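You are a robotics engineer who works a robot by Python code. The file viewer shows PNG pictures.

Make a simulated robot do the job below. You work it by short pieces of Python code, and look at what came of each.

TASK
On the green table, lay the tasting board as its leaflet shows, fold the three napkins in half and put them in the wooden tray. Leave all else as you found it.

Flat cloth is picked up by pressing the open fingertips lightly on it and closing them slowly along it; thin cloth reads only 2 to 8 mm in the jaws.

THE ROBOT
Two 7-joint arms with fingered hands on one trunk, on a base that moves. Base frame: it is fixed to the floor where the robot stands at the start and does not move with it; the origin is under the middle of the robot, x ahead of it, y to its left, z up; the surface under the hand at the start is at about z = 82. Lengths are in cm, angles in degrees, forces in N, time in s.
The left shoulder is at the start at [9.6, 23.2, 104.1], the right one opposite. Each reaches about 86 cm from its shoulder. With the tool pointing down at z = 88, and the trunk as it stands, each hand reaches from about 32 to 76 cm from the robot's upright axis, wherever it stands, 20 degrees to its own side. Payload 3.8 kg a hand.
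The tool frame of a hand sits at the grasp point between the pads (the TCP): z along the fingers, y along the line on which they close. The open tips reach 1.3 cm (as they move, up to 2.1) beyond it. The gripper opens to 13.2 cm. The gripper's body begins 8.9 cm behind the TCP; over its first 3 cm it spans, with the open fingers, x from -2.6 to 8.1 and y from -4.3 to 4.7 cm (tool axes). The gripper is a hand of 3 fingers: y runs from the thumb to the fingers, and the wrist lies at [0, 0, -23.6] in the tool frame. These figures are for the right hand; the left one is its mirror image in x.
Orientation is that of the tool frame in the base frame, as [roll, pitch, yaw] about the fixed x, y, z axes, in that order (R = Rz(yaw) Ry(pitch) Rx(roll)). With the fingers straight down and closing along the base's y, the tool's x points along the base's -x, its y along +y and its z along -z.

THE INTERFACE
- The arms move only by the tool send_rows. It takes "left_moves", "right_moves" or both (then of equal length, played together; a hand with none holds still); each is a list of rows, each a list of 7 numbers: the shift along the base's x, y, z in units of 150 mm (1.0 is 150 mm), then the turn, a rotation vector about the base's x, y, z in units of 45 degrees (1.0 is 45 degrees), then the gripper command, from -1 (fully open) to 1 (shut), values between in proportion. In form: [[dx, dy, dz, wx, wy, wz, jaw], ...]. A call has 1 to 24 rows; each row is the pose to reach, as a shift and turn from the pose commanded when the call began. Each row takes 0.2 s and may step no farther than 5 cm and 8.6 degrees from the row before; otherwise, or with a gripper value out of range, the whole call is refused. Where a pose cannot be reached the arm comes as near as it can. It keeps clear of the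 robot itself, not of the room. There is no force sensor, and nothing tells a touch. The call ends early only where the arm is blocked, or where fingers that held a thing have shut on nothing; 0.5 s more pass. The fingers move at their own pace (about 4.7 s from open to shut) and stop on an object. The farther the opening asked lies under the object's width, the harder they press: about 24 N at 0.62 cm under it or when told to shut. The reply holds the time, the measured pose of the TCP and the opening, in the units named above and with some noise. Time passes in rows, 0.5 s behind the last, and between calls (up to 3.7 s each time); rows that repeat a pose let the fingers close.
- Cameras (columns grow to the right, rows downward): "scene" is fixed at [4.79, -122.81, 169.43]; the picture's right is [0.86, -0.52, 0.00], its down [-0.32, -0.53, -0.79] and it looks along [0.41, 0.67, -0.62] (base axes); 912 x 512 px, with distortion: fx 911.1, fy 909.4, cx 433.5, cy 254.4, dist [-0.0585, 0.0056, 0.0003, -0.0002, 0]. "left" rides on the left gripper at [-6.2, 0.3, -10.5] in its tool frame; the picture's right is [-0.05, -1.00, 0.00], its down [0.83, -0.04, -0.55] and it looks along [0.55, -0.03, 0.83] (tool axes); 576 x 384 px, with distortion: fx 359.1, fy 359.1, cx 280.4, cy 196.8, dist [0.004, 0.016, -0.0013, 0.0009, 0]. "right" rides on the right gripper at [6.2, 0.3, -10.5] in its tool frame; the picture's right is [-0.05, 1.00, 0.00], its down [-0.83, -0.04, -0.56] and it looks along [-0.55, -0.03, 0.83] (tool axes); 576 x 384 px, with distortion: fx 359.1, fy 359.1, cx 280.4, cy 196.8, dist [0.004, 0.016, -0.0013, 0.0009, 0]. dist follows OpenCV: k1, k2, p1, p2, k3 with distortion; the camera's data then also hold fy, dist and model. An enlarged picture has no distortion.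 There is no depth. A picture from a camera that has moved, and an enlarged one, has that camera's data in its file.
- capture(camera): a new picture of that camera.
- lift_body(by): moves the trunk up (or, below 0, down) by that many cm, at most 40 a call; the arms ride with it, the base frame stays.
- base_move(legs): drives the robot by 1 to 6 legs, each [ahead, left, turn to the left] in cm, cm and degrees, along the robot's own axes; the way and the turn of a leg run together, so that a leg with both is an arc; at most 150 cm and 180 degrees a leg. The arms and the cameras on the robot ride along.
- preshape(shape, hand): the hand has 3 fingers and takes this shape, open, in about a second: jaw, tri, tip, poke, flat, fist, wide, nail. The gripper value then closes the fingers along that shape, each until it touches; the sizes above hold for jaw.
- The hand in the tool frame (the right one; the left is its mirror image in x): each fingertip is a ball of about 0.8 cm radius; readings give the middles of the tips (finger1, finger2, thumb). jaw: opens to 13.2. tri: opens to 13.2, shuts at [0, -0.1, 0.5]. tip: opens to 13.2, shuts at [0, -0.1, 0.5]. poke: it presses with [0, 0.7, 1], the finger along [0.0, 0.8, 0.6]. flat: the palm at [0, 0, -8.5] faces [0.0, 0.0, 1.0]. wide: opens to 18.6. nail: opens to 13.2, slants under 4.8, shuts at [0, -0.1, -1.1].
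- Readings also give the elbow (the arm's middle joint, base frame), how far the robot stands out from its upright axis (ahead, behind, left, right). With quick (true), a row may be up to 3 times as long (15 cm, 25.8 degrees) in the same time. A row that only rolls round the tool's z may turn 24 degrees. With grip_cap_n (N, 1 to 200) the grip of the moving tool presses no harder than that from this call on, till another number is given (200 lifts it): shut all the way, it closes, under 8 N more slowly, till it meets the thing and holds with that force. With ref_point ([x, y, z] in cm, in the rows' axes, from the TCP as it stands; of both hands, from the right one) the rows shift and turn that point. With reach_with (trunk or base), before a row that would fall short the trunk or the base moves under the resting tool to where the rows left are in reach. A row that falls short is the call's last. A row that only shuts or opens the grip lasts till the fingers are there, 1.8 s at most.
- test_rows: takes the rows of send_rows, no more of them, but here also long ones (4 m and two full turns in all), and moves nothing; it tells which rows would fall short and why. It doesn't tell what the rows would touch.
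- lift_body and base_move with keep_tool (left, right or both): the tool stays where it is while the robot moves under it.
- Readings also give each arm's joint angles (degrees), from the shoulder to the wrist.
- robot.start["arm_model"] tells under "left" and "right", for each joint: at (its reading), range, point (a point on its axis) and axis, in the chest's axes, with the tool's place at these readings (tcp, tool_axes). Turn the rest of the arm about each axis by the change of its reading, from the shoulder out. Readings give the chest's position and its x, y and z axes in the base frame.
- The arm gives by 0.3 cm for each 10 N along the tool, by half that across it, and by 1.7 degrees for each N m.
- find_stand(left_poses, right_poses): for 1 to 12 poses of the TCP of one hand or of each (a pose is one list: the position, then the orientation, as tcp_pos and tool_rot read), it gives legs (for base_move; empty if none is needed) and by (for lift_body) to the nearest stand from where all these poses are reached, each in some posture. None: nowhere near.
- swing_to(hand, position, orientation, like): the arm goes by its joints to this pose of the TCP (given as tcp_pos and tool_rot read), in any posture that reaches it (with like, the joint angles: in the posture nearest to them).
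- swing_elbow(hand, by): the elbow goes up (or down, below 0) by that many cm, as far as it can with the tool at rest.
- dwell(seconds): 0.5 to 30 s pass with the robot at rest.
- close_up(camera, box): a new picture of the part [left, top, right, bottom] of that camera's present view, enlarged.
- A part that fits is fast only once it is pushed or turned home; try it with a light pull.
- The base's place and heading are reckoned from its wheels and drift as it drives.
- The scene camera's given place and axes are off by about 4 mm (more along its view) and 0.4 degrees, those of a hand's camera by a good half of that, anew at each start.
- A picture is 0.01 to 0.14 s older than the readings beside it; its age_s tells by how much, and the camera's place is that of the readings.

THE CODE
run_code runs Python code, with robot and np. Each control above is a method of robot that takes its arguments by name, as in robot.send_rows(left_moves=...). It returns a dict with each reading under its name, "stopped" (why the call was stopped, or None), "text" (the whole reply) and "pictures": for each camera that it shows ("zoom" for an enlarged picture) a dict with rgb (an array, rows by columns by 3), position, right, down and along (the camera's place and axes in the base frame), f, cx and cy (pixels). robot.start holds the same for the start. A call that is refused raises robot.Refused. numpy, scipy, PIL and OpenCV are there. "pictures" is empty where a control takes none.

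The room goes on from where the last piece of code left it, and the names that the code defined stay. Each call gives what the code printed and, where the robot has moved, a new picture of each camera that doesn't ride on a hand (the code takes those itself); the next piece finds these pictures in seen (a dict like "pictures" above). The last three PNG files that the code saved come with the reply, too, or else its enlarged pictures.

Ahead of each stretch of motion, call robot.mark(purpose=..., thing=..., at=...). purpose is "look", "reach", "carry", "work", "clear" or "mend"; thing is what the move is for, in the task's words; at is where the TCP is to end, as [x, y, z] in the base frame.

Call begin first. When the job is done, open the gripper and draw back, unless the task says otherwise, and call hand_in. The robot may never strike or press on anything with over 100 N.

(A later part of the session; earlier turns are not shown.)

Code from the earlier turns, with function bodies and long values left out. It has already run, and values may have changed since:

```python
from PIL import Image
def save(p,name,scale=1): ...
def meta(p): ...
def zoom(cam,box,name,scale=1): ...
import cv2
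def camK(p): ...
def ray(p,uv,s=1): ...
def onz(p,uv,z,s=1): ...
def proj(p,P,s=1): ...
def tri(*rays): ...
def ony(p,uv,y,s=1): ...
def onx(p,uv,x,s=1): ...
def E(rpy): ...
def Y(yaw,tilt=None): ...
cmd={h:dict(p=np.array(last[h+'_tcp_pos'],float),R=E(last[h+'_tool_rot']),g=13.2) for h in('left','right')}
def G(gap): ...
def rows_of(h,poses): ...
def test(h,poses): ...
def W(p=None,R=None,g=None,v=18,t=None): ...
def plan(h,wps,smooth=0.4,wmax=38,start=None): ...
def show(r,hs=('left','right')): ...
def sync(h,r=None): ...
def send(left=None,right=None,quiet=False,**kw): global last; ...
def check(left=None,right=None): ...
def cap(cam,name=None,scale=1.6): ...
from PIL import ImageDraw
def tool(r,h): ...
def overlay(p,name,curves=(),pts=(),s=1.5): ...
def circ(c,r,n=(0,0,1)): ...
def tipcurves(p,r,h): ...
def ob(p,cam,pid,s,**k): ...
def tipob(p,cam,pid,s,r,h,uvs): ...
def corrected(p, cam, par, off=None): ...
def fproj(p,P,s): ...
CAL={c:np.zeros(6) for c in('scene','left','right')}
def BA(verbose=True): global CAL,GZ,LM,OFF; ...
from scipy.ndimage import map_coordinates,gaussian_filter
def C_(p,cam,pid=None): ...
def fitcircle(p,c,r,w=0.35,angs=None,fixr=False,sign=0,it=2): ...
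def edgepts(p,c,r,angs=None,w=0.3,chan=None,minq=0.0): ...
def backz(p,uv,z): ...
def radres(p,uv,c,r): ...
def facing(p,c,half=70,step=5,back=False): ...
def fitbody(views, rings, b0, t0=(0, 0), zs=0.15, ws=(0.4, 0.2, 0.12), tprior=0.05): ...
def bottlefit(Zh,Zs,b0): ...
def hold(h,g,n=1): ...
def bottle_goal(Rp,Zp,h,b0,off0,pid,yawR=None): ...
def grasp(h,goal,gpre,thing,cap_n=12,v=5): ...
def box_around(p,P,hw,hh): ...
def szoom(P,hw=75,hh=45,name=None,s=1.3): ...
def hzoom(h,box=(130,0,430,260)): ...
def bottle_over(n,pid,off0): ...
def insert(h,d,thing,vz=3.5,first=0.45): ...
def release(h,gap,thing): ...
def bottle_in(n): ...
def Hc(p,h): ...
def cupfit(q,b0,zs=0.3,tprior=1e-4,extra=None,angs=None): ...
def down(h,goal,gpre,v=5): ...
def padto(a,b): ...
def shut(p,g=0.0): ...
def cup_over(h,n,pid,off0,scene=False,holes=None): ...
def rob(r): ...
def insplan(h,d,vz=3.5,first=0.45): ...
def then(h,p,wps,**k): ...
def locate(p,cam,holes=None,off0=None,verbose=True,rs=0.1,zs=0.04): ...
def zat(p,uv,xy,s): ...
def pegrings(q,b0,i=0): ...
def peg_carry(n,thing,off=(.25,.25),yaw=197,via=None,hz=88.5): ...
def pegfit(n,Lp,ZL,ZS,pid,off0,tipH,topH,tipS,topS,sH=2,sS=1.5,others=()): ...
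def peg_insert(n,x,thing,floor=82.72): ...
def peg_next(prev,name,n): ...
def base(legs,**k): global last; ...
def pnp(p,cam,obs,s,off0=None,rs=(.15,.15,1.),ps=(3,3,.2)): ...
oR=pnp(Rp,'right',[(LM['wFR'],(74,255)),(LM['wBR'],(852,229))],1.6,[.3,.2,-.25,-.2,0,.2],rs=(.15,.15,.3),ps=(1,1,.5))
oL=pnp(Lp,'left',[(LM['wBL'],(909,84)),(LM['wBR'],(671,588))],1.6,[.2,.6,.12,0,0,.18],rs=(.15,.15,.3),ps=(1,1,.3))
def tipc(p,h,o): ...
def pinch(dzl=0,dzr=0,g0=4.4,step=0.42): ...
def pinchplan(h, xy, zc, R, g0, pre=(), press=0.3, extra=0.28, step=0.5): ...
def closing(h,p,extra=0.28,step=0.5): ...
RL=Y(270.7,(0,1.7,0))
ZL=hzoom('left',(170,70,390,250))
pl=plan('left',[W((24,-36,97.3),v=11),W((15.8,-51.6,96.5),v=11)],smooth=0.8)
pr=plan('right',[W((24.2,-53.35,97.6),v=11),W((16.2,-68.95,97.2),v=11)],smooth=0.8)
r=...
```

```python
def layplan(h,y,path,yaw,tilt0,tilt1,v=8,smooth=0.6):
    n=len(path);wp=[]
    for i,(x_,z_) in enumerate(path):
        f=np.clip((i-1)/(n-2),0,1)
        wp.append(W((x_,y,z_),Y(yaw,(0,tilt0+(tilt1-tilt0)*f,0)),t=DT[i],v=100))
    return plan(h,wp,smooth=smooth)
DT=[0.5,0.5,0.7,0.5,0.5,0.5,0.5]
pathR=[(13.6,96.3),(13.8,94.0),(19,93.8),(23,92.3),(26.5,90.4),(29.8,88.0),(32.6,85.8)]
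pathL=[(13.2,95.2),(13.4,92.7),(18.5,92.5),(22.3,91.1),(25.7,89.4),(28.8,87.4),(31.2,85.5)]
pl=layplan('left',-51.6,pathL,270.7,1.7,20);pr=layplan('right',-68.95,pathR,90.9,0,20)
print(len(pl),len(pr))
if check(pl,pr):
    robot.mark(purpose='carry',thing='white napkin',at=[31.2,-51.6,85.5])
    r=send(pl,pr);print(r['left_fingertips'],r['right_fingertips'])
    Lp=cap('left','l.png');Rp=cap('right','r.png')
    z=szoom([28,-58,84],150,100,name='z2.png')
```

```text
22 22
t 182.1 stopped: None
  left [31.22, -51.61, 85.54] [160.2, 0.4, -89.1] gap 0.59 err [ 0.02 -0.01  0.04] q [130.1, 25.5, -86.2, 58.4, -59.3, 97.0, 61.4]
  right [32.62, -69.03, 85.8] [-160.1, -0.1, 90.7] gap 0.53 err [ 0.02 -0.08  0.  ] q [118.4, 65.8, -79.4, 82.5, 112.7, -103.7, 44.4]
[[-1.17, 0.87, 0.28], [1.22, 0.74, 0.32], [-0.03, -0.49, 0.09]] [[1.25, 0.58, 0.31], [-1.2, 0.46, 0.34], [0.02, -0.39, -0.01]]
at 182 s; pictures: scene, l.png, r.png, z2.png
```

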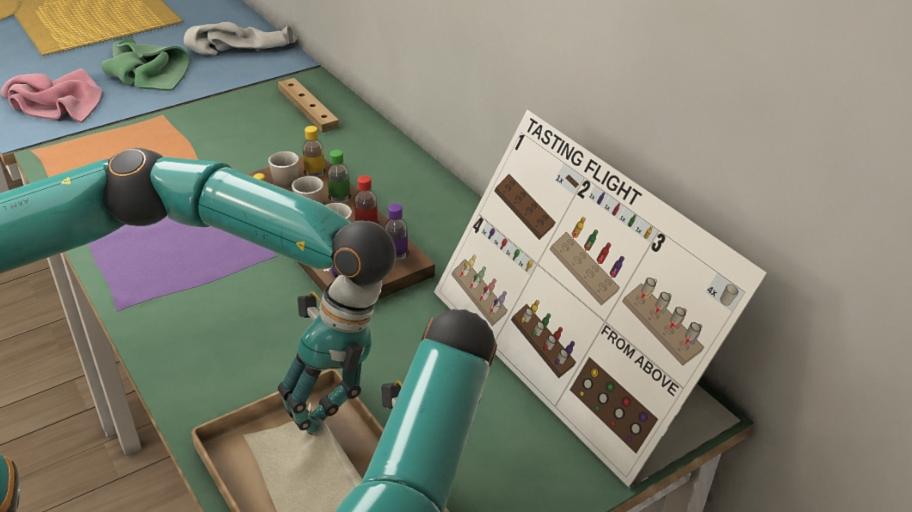

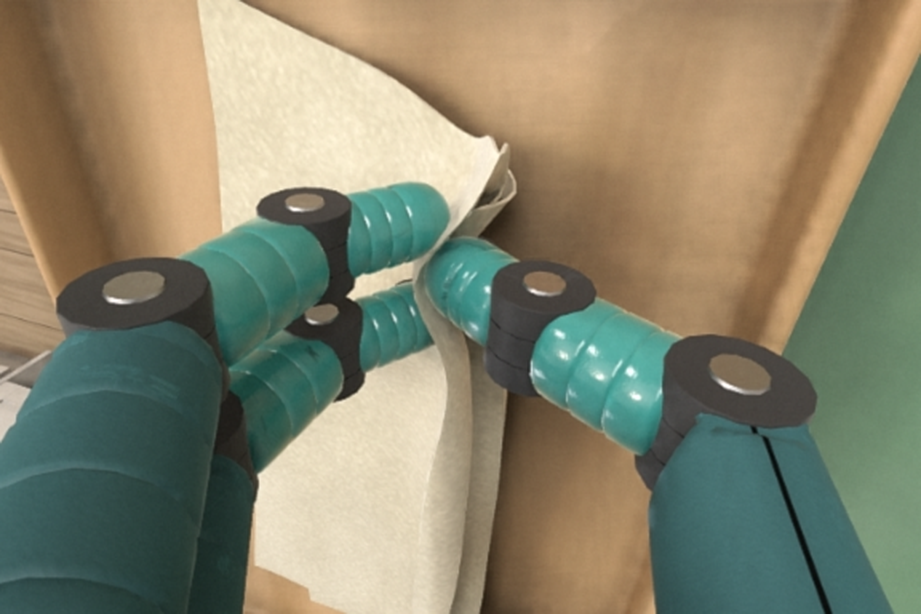

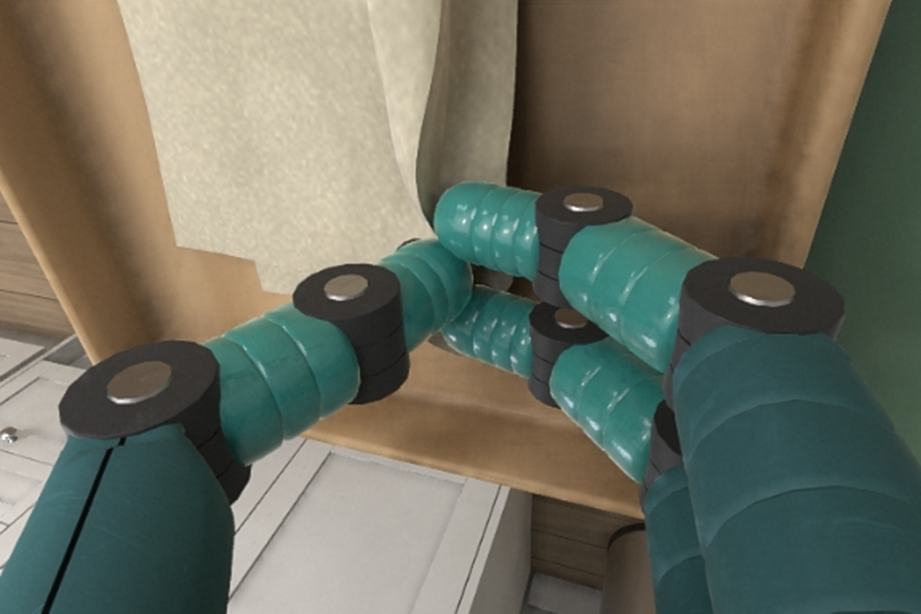

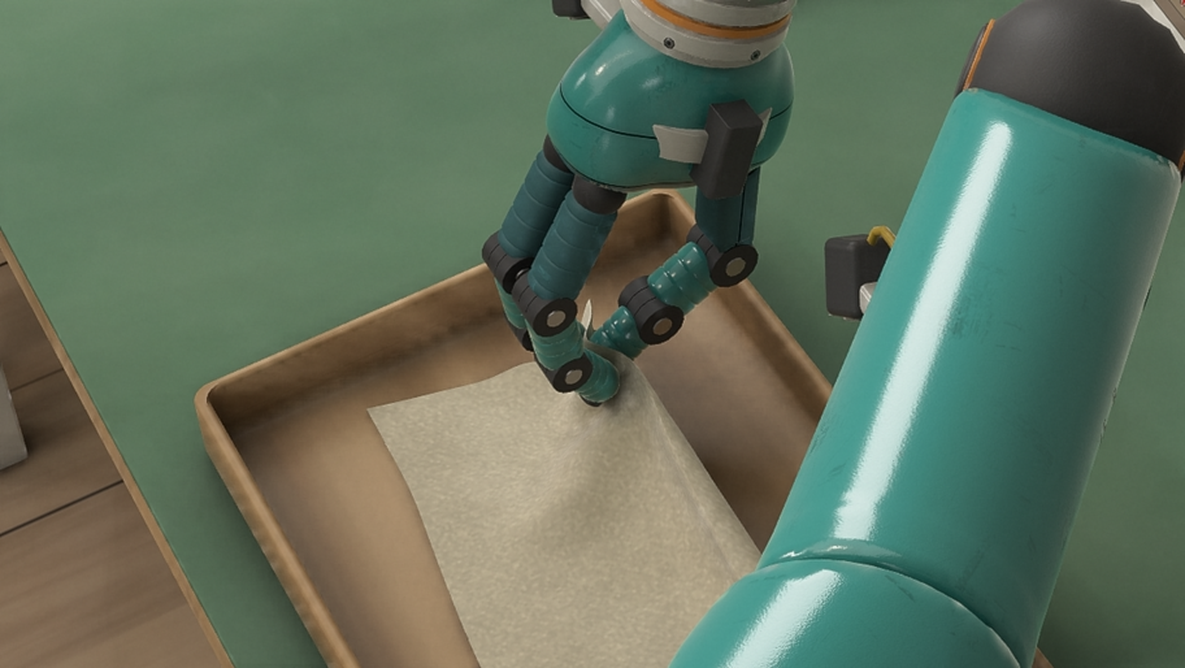

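```python
qr=corrected(Rp,'right',CAL['right'],oR);ql=corrected(Lp,'left',CAL['left'],oL)
print('top R',onz(qr,(177,246),82.9,1.6),onz(ql,(256,567),82.9,1.6),'bottom R',onz(qr,(263,292),82.75,1.6),onz(ql,(310,600),82.75,1.6))
print('top L',onz(z,(367,409),82.9,1.3))
ZL=hzoom('left',(100,0,400,200));save(ZL,'z1.png',2)
ZR=hzoom('right',(60,40,360,240));save(ZR,'z2.png',2)
z=szoom([26,-50,84],60,40,name='z3.png',s=1.5)
```

```text
top R [ 22.66 -71.24  82.9 ] [ 22.   -71.02  82.9 ] bottom R [ 25.42 -72.52  82.75] [ 24.76 -72.29  82.75]
top L [ 23.59 -47.04  82.9 ]
at 182 s; pictures: z1.png, z2.png, z3.png
```

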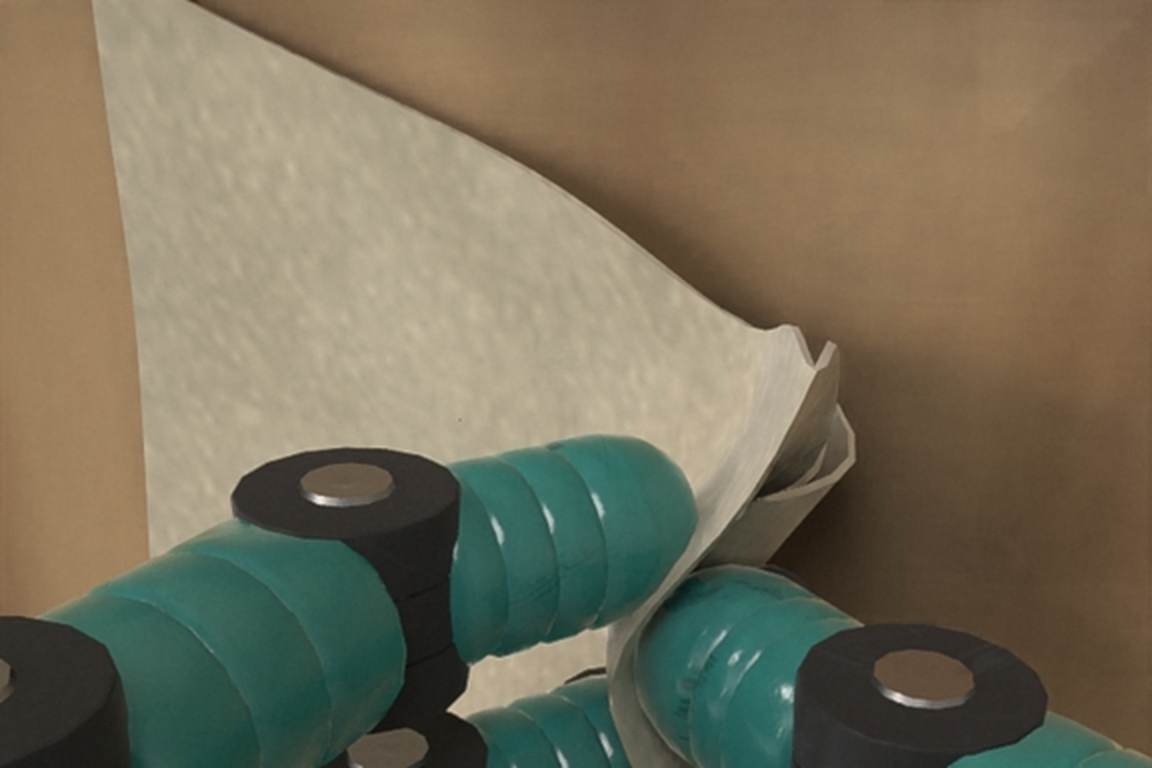

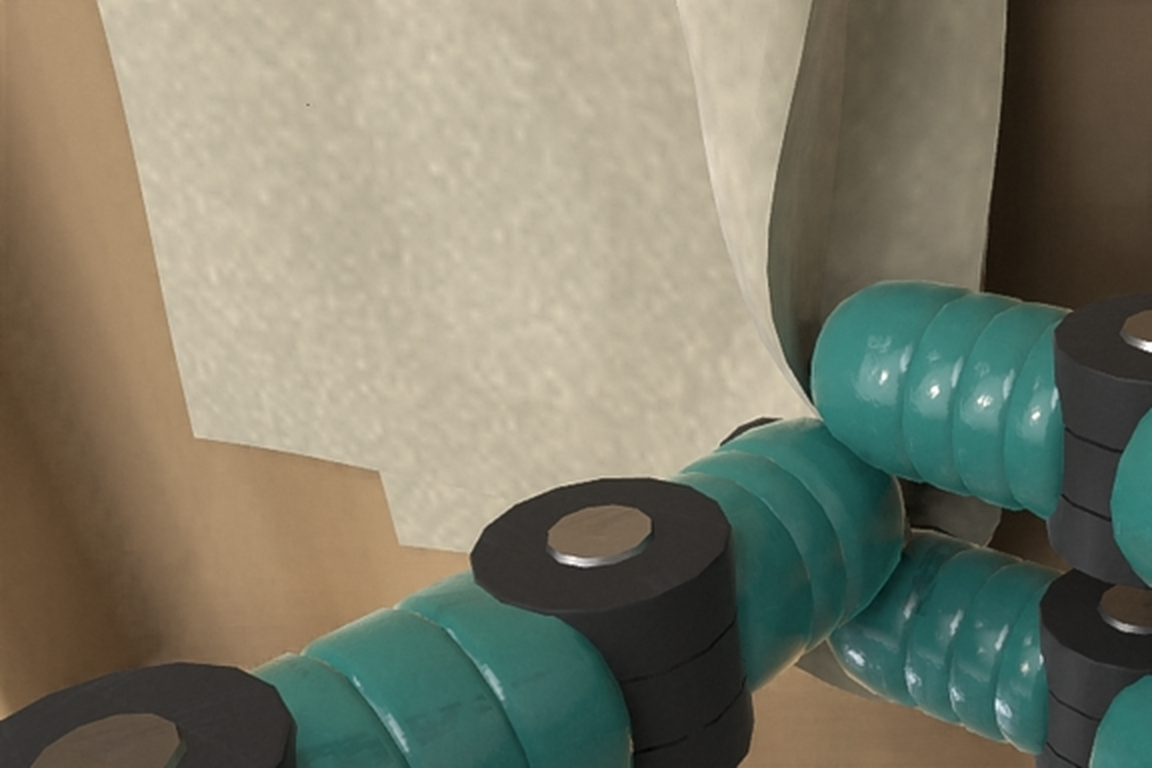

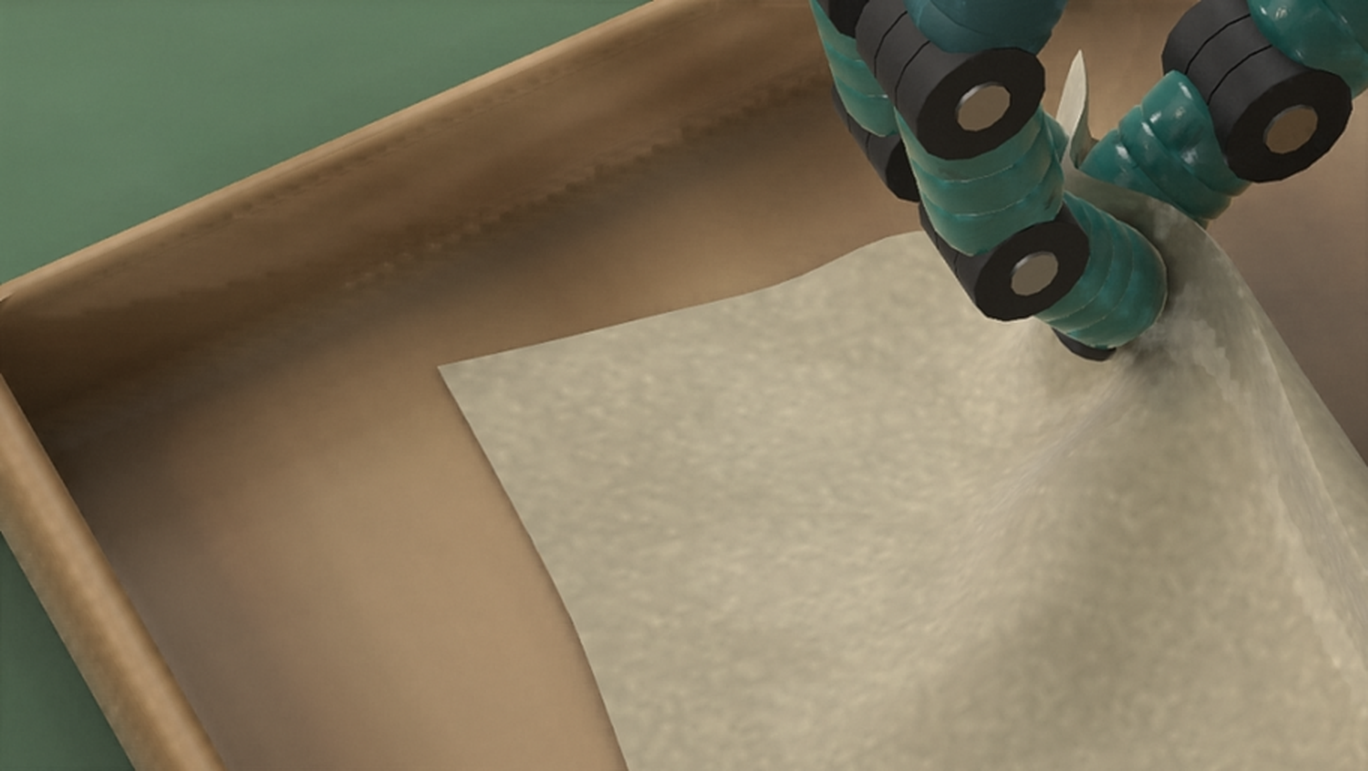

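```python
robot.mark(purpose='clear',thing='white napkin',at=[31,-51.6,93])
r=send(hold('left',3.2),hold('right',3.2))
cl=cmd['left']['p'].copy();cr=cmd['right']['p'].copy()
pl=plan('left',[W(cl+[1.2,0,2.8],v=6),W((30,-51.6,93),270.7,4.5,v=10)]);pr=plan('right',[W(cr+[1.2,0,2.8],v=6),W((30,-68.95,93),90.9,4.5,v=10)])
r=send(pl,pr)
Lp=cap('left','l.png');Rp=cap('right','r.png')
z=szoom([28,-58,84],150,100,name='z2.png')
```

```text
t 183.1 stopped: None
  left [31.19, -51.6, 85.54] [160.3, 0.4, -89.2] gap 3.14 err [-0.01 -0.    0.04] q [130.2, 25.5, -86.2, 58.5, -59.3, 97.0, 61.5]
  right [32.6, -69.01, 85.83] [-160.2, -0.1, 90.7] gap 3.07 err [-0.   -0.06  0.03] q [118.5, 65.8, -79.4, 82.7, 112.7, -103.6, 44.5]
t 185.1 stopped: None
  left [29.98, -51.6, 93.04] [179.9, -0.1, -89.1] gap 4.39 err [-0.02 -0.    0.04] q [142.0, 35.3, -87.0, 81.9, -66.1, 88.0, 76.2]
  right [29.96, -68.97, 93.03] [180.0, 0.2, 90.7] gap 4.26 err [-0.04 -0.02  0.03] q [125.8, 79.3, -74.4, 106.8, 107.6, -96.9, 56.8]
at 185 s; pictures: scene, l.png, r.png, z2.png
```

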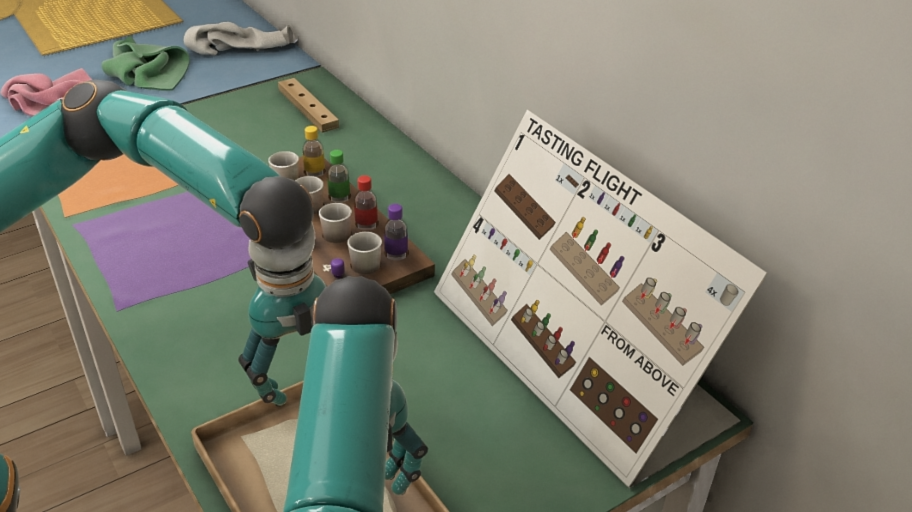

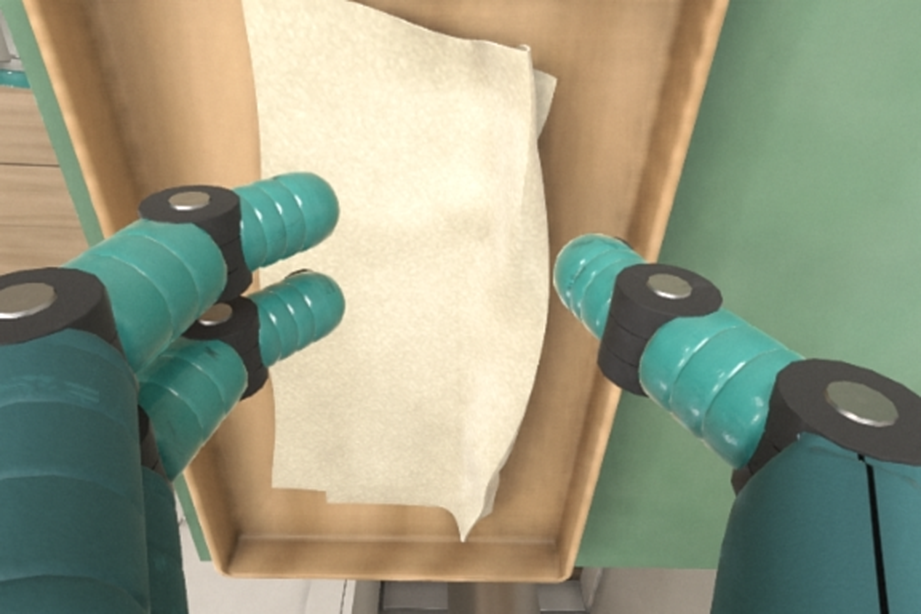

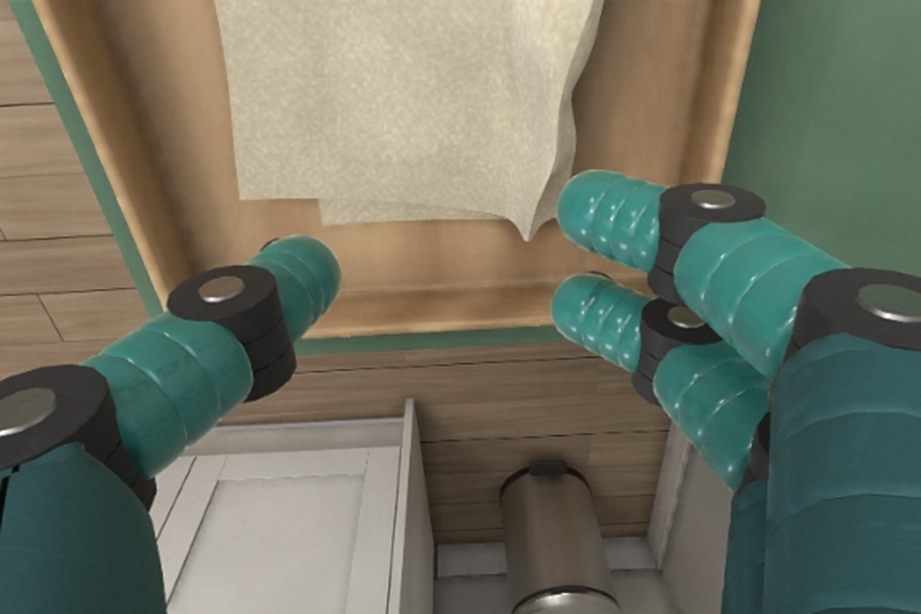

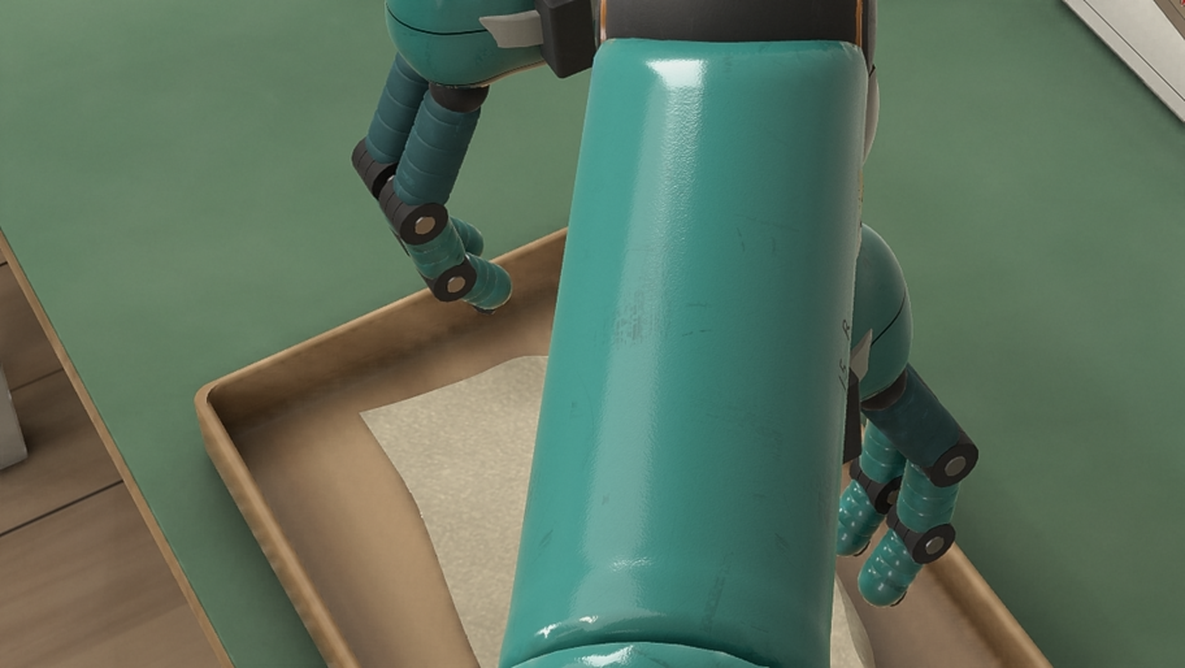

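```python
def ortho(p,z,x0,x1,y0,y1,name=None,res=30,grid=5):
    # picture from above: up = +x, left = +y
    xs=np.arange(x1,x0,-1/res);ys=np.arange(y1,y0,-1/res);X,Yy=np.meshgrid(xs,ys,indexing='ij')
    P=np.stack([X,Yy,np.full_like(X,z)],-1).reshape(-1,3);K,d,R,c=camK(p);q=(P-c)@R.T
    x,y=q[:,0]/q[:,2],q[:,1]/q[:,2];r2=x*x+y*y;k=1+d[0]*r2+d[1]*r2*r2
    u=K[0,0]*x*k+K[0,2];v=K[1,1]*y*k+K[1,2];u[(q[:,2]<0)|(r2>1.5)]=-10
    im=cv2.remap(np.asarray(p['rgb'],np.uint8),u.reshape(X.shape).astype(np.float32),v.reshape(X.shape).astype(np.float32),cv2.INTER_CUBIC)
    im=Image.fromarray(im);dr=ImageDraw.Draw(im)
    for gx in np.arange(np.ceil(x0/grid)*grid,x1,grid):
        r_=(x1-gx)*res;dr.line([(0,r_),(im.width,r_)],fill=(0,0,255),width=1);dr.text((2,r_+2),'x%g'%gx,fill=(255,0,0))
    for gy in np.arange(np.ceil(y0/grid)*grid,y1,grid):
        c_=(y1-gy)*res;dr.line([(c_,0),(c_,im.height)],fill=(0,0,255),width=1);dr.text((c_+2,2),'y%g'%gy,fill=(255,0,0))
    if name: im.save(name)
    return im
qr=corrected(Rp,'right',CAL['right'],oR);ql=corrected(Lp,'left',CAL['left'],oL)
ortho(ql,83.0,15,42,-79,-42,'z1.png')
ZL=hzoom('left',(140,0,400,170));save(ZL,'z2.png',2)
ZR=hzoom('right',(130,0,400,180));save(ZR,'z3.png',2)
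print('top R',onz(qr,(240,199),82.9,1.6),'bottom R',onz(qr,(323,224),82.75,1.6),'top L',onz(z,(359,412),82.9,1.3))
print('peak',tri(ray(qr,(528,241),1.6),ray(ql,(463,542),1.6)))
```

```text
top R [ 22.3  -71.31  82.9 ] bottom R [ 25.19 -72.48  82.75] top L [ 23.28 -47.02  82.9 ]
peak (array([ 32.6 , -72.48,  84.64]), [0.22986352899341075, 0.22986352899342])
at 185 s; pictures: z1.png, z2.png, z3.png
```

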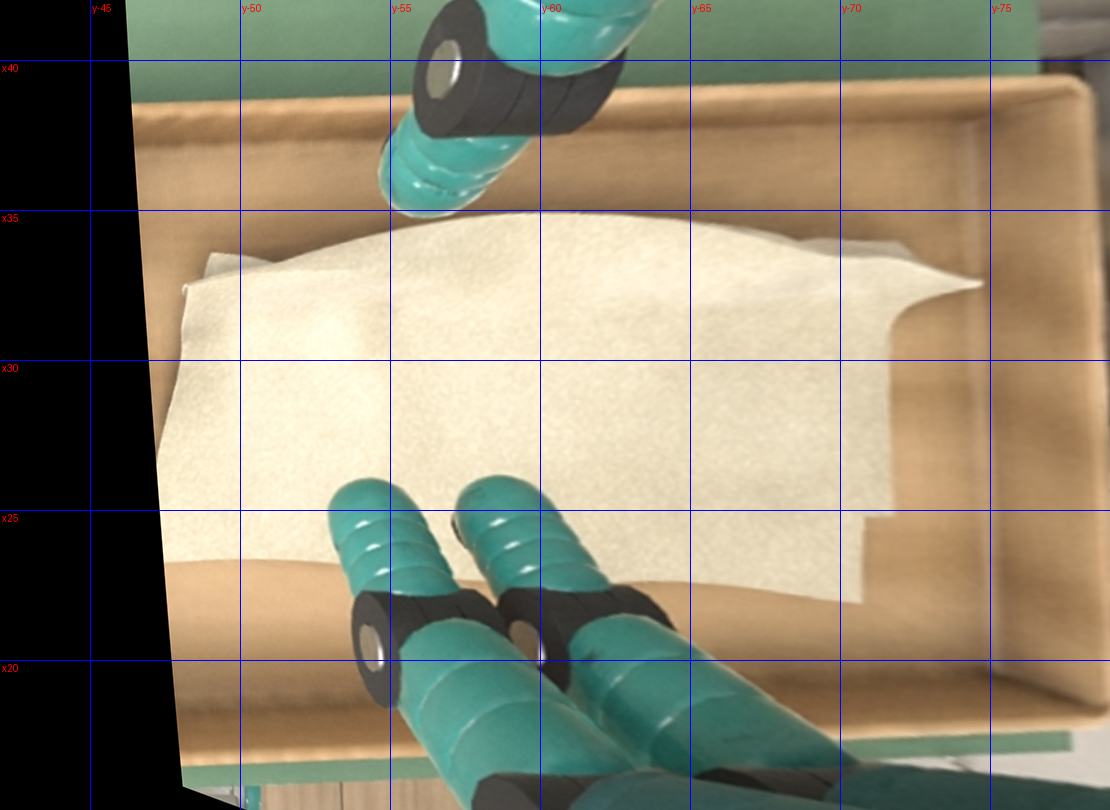

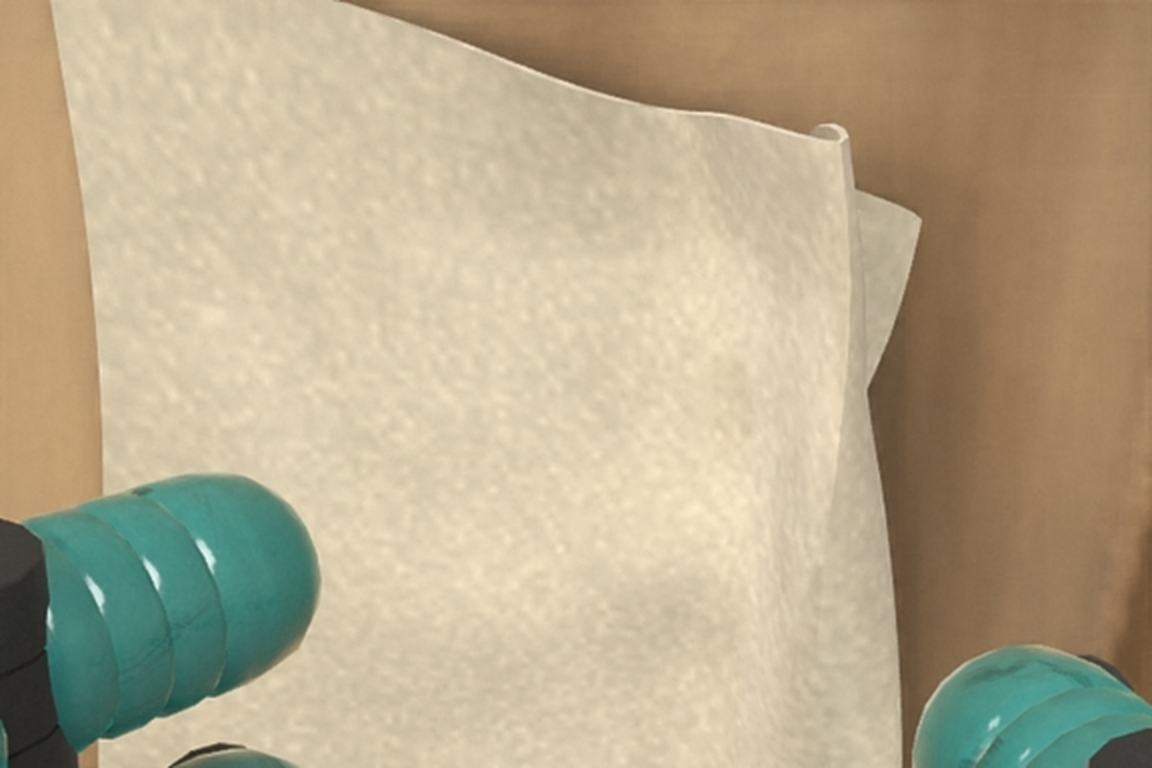

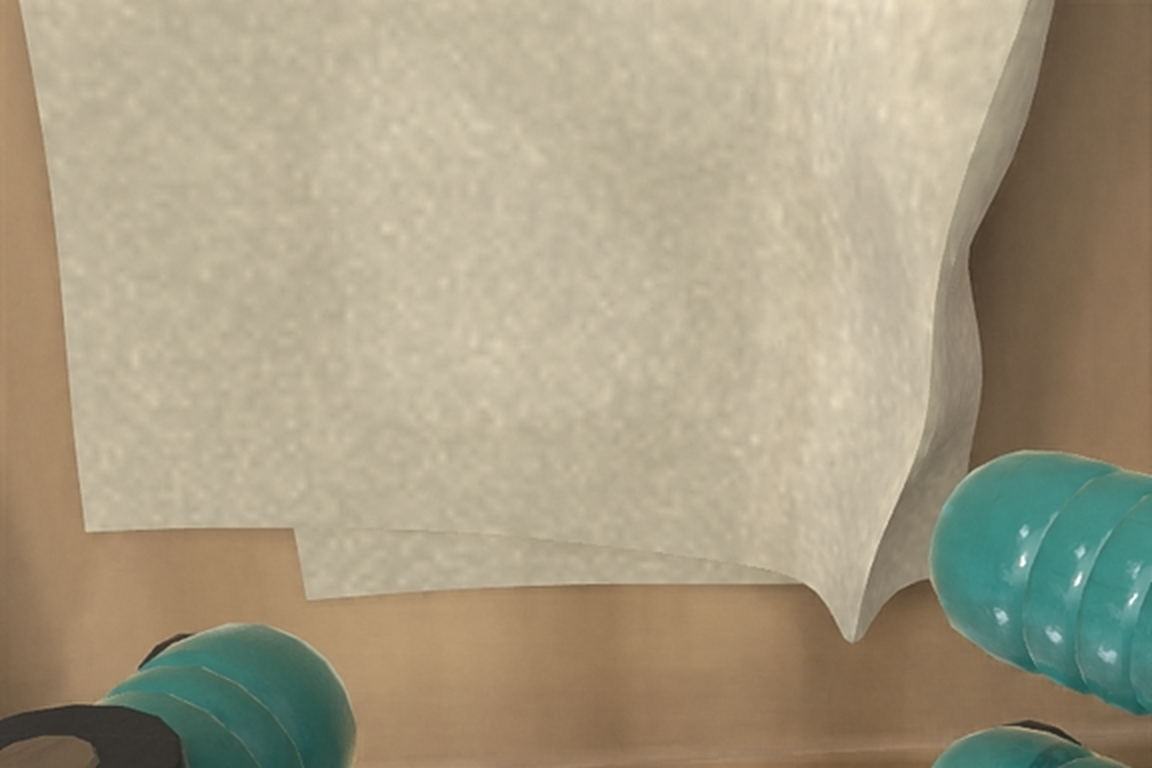

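```python
def enh(im,lo=4,hi=96,sg=3):
    a=np.asarray(im,float).mean(2);b=gaussian_filter(a,sg);c=b-gaussian_filter(a,sg*8)*0.7
    m=np.asarray(im,float);mask=(m[...,2]>0.68*m[...,0])&(a>120)
    l,h=np.percentile(c[mask],[lo,hi]);return Image.fromarray(np.clip((c-l)/(h-l)*255,0,255).astype(np.uint8))
enh(ortho(ql,83.0,18,38,-76,-44,grid=100)).save('z1.png')
ZL2=hzoom('left',(100,0,400,200))
z=szoom([25,-52,83],60,45);Image.fromarray(z['rgb']).resize((1368,771)).save('z3.png')
enh(Image.fromarray(z['rgb']).resize((1368,771)),sg=6).save('z2.png')
```

```text
at 185 s; pictures: z1.png, z3.png, z2.png
```

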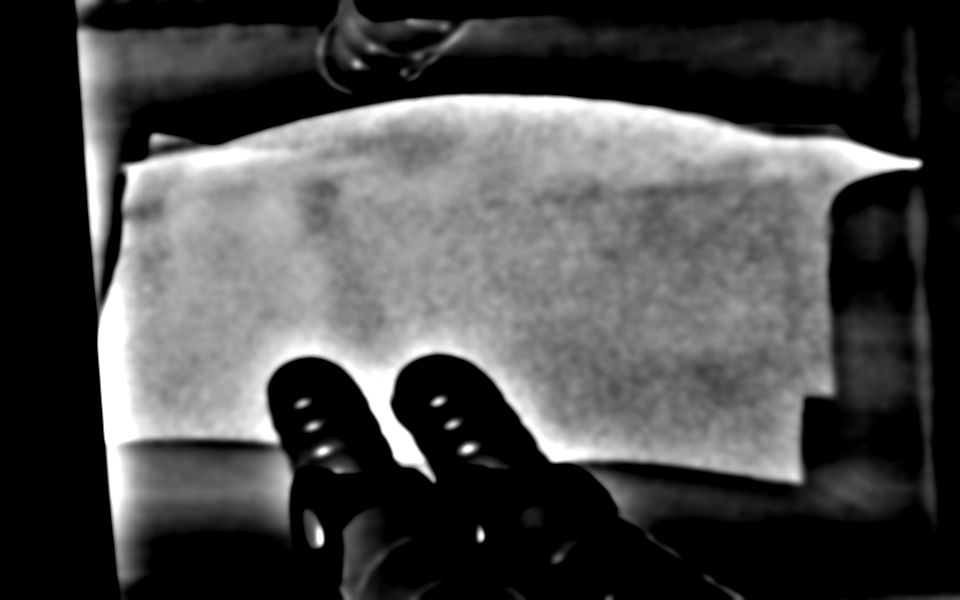

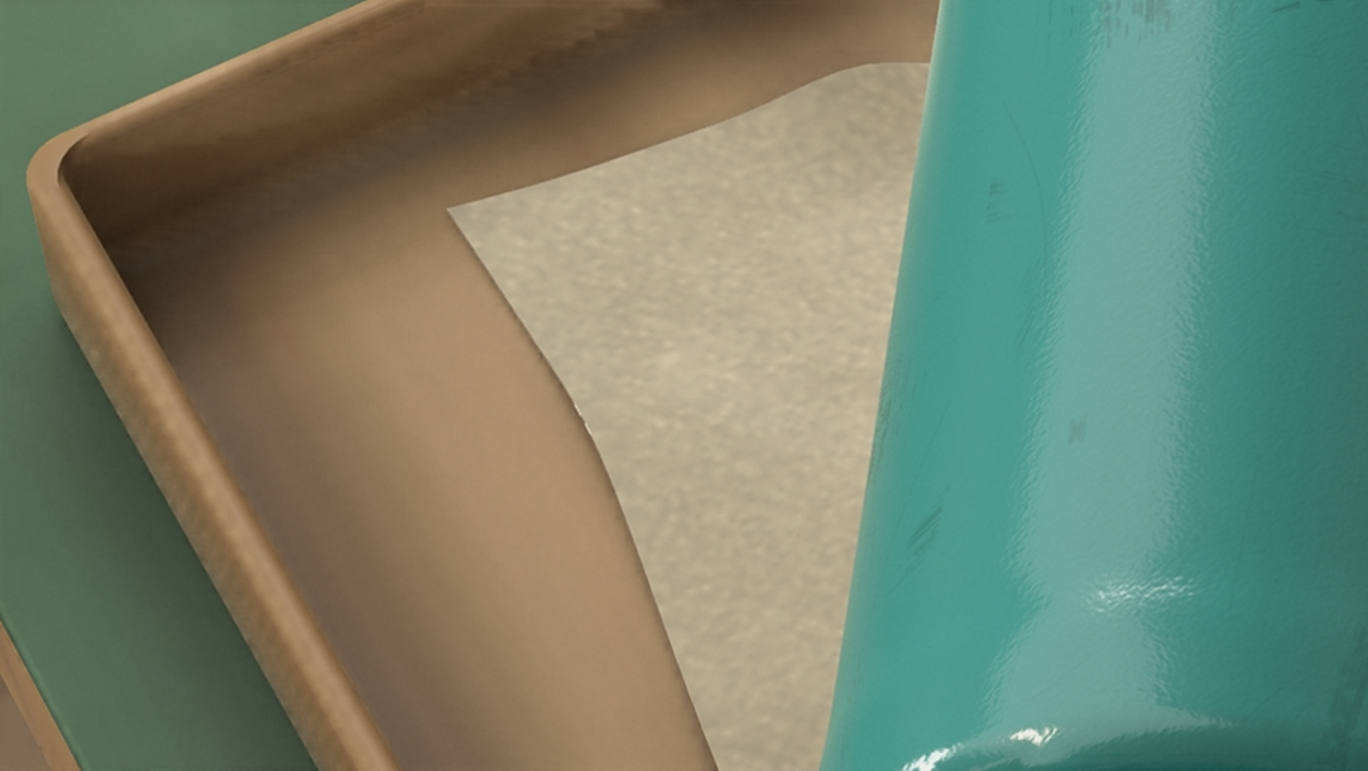

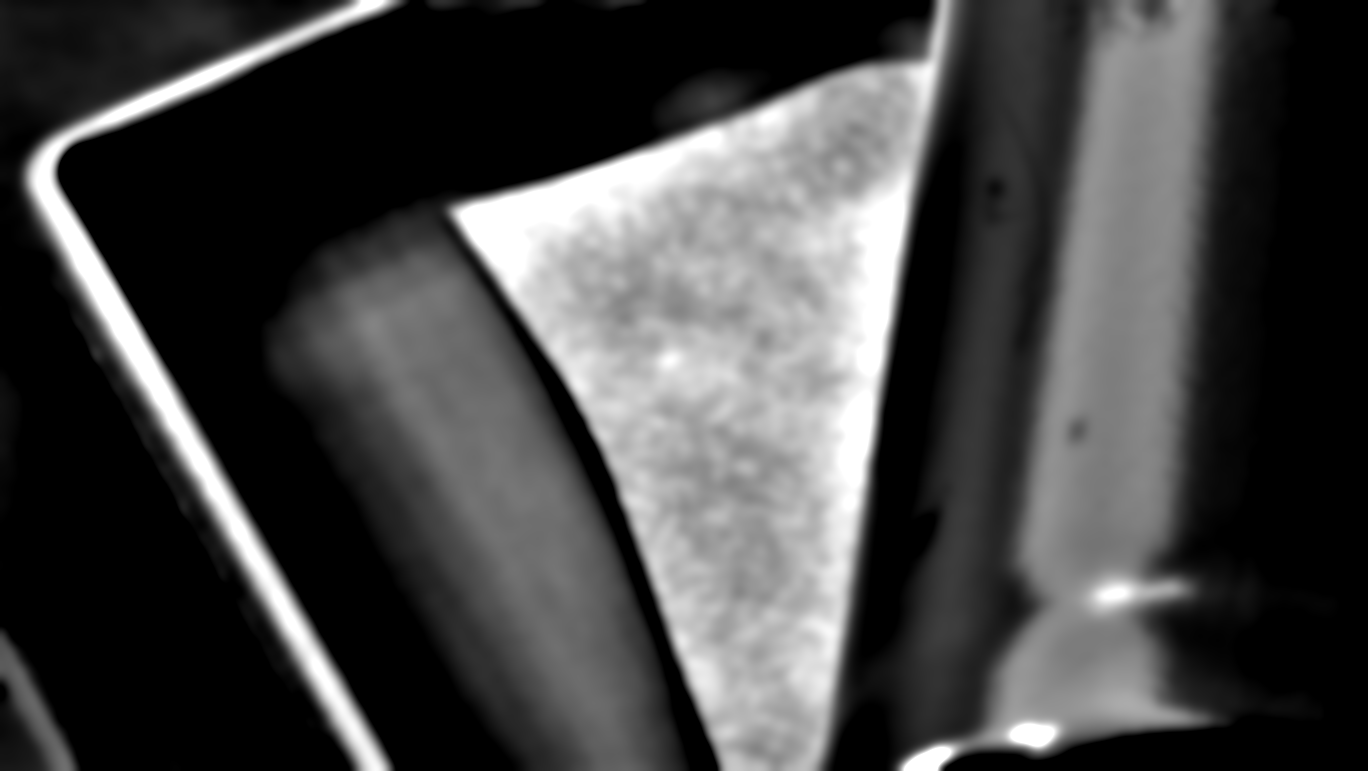

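```python
q=corrected(ZR,'right',CAL['right'],oR)
print([onz(q,uv,84.5,2) for uv in[(852,641),(880,540),(910,470),(935,320),(960,200)]])
print([onz(q,uv,83.2,2) for uv in[(970,470),(982,370),(970,245)]])
RR=Y(90.9,(0,-5,0))
robot.mark(purpose='mend',thing='white napkin',at=[32.8,-70.1,84.6])
pr=plan('right',[W((32.7,-70.1,87.5),RR,3.0,v=8),W((32.7,-70.1,84.6),v=4)])
if check(right=pr):
    r=send(right=pr);print(r['right_fingertips'])
    Rp=cap('right','r.png');ZL=hzoom('left',(200,240,400,384));save(ZL,'z1.png',2)
```

```text
[array([ 32.84, -72.57,  84.5 ]), array([ 33.13, -71.14,  84.5 ]), array([ 33.46, -70.21,  84.5 ]), array([ 33.63, -68.37,  84.5 ]), array([ 33.81, -67.04,  84.5 ])]
[array([ 34.48, -70.74,  83.2 ]), array([ 34.51, -69.4 ,  83.2 ]), array([ 34.22, -67.84,  83.2 ])]
t 187.4 stopped: None
  right [32.76, -70.14, 84.59] [175.2, 0.2, 90.6] gap 3.0 err [ 0.06 -0.04 -0.01] q [115.8, 79.7, -76.8, 109.3, 95.9, -85.0, 55.9]
[[1.21, 2.36, 0.54], [-1.23, 2.16, 0.48], [0.02, -2.41, 0.41]]
at 187 s; pictures: scene, r.png, z1.png
```

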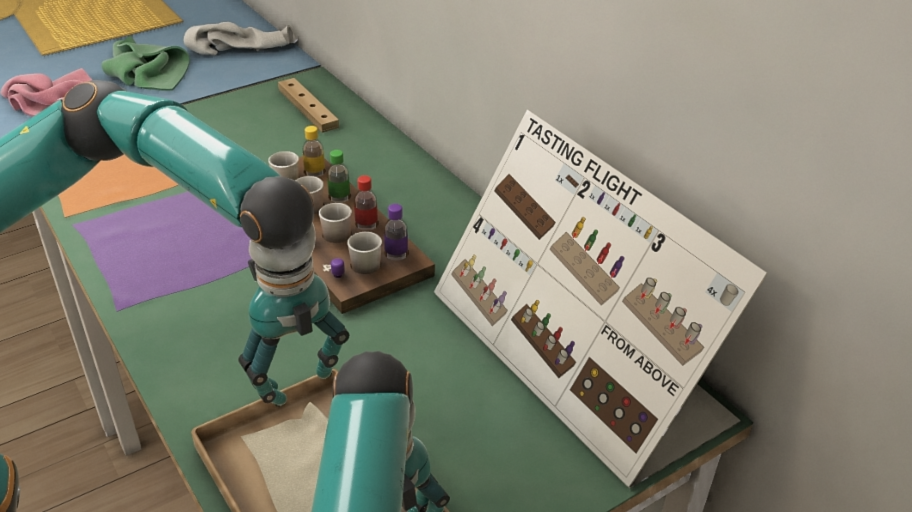

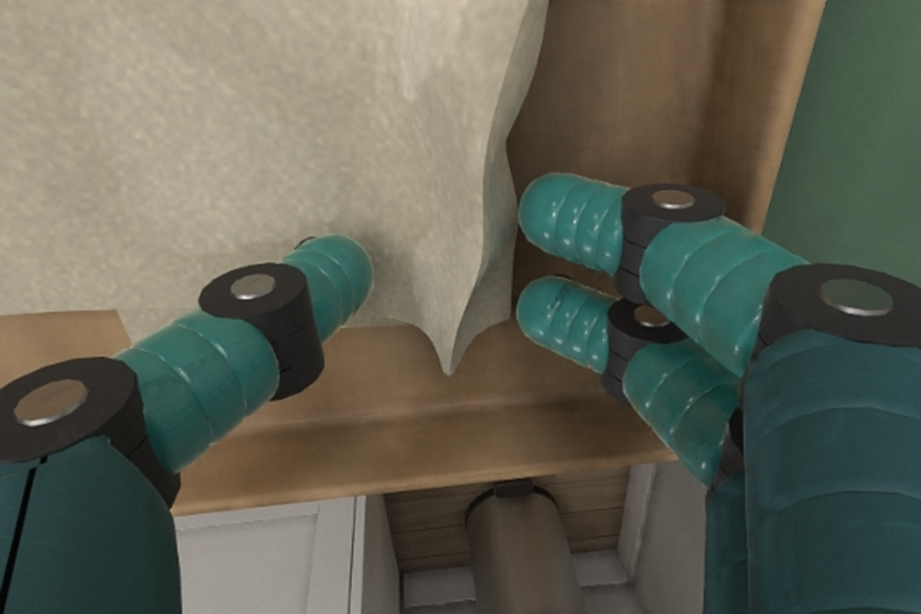

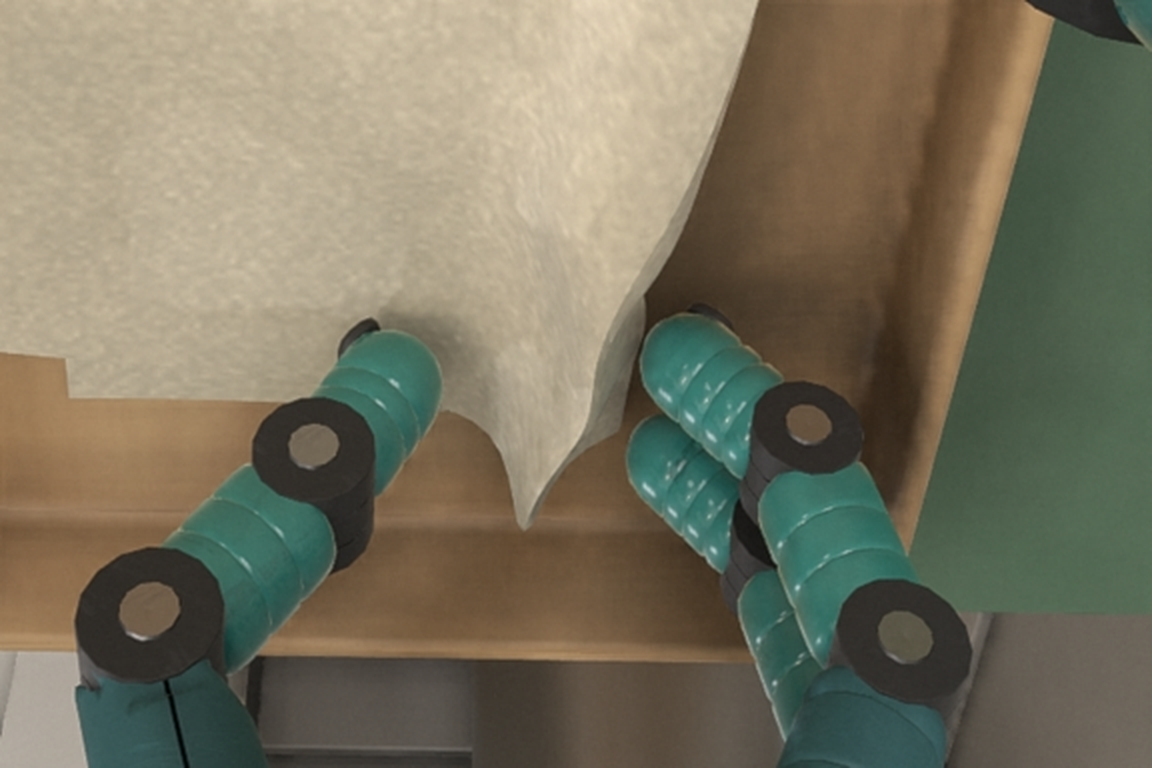

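```python
c=cmd['right']['p'].copy();R=cmd['right']['R']
pr=[(c+[0.1*i,0,-0.04*i],R,g) for i,g in enumerate((2.5,2.0,1.5),1)]+[(c+[.3,0,-.15],R,0.0)]*2
r=send(right=pr);print(r['right_fingertips'])
if r['right_finger_gap']>0.3 and not r['stopped']:
    r=send(right=plan('right',[W((34.9,-70.5,85.1),Y(90.9,(0,-7,0)),v=2.5)]))
Rp=cap('right','r.png');ZL=hzoom('left',(160,220,400,384));save(ZL,'z1.png',2)
```

```text
t 189.9 stopped: None
  right [33.03, -70.11, 84.45] [175.3, 0.3, 90.6] gap 0.0 err [ 0.03 -0.01  0.  ] q [115.7, 79.2, -76.9, 108.7, 95.7, -85.0, 55.7]
[[1.32, 0.53, 0.64], [-1.22, 0.62, 0.57], [0.06, -0.63, 0.46]]
at 190 s; pictures: scene, r.png, z1.png
```

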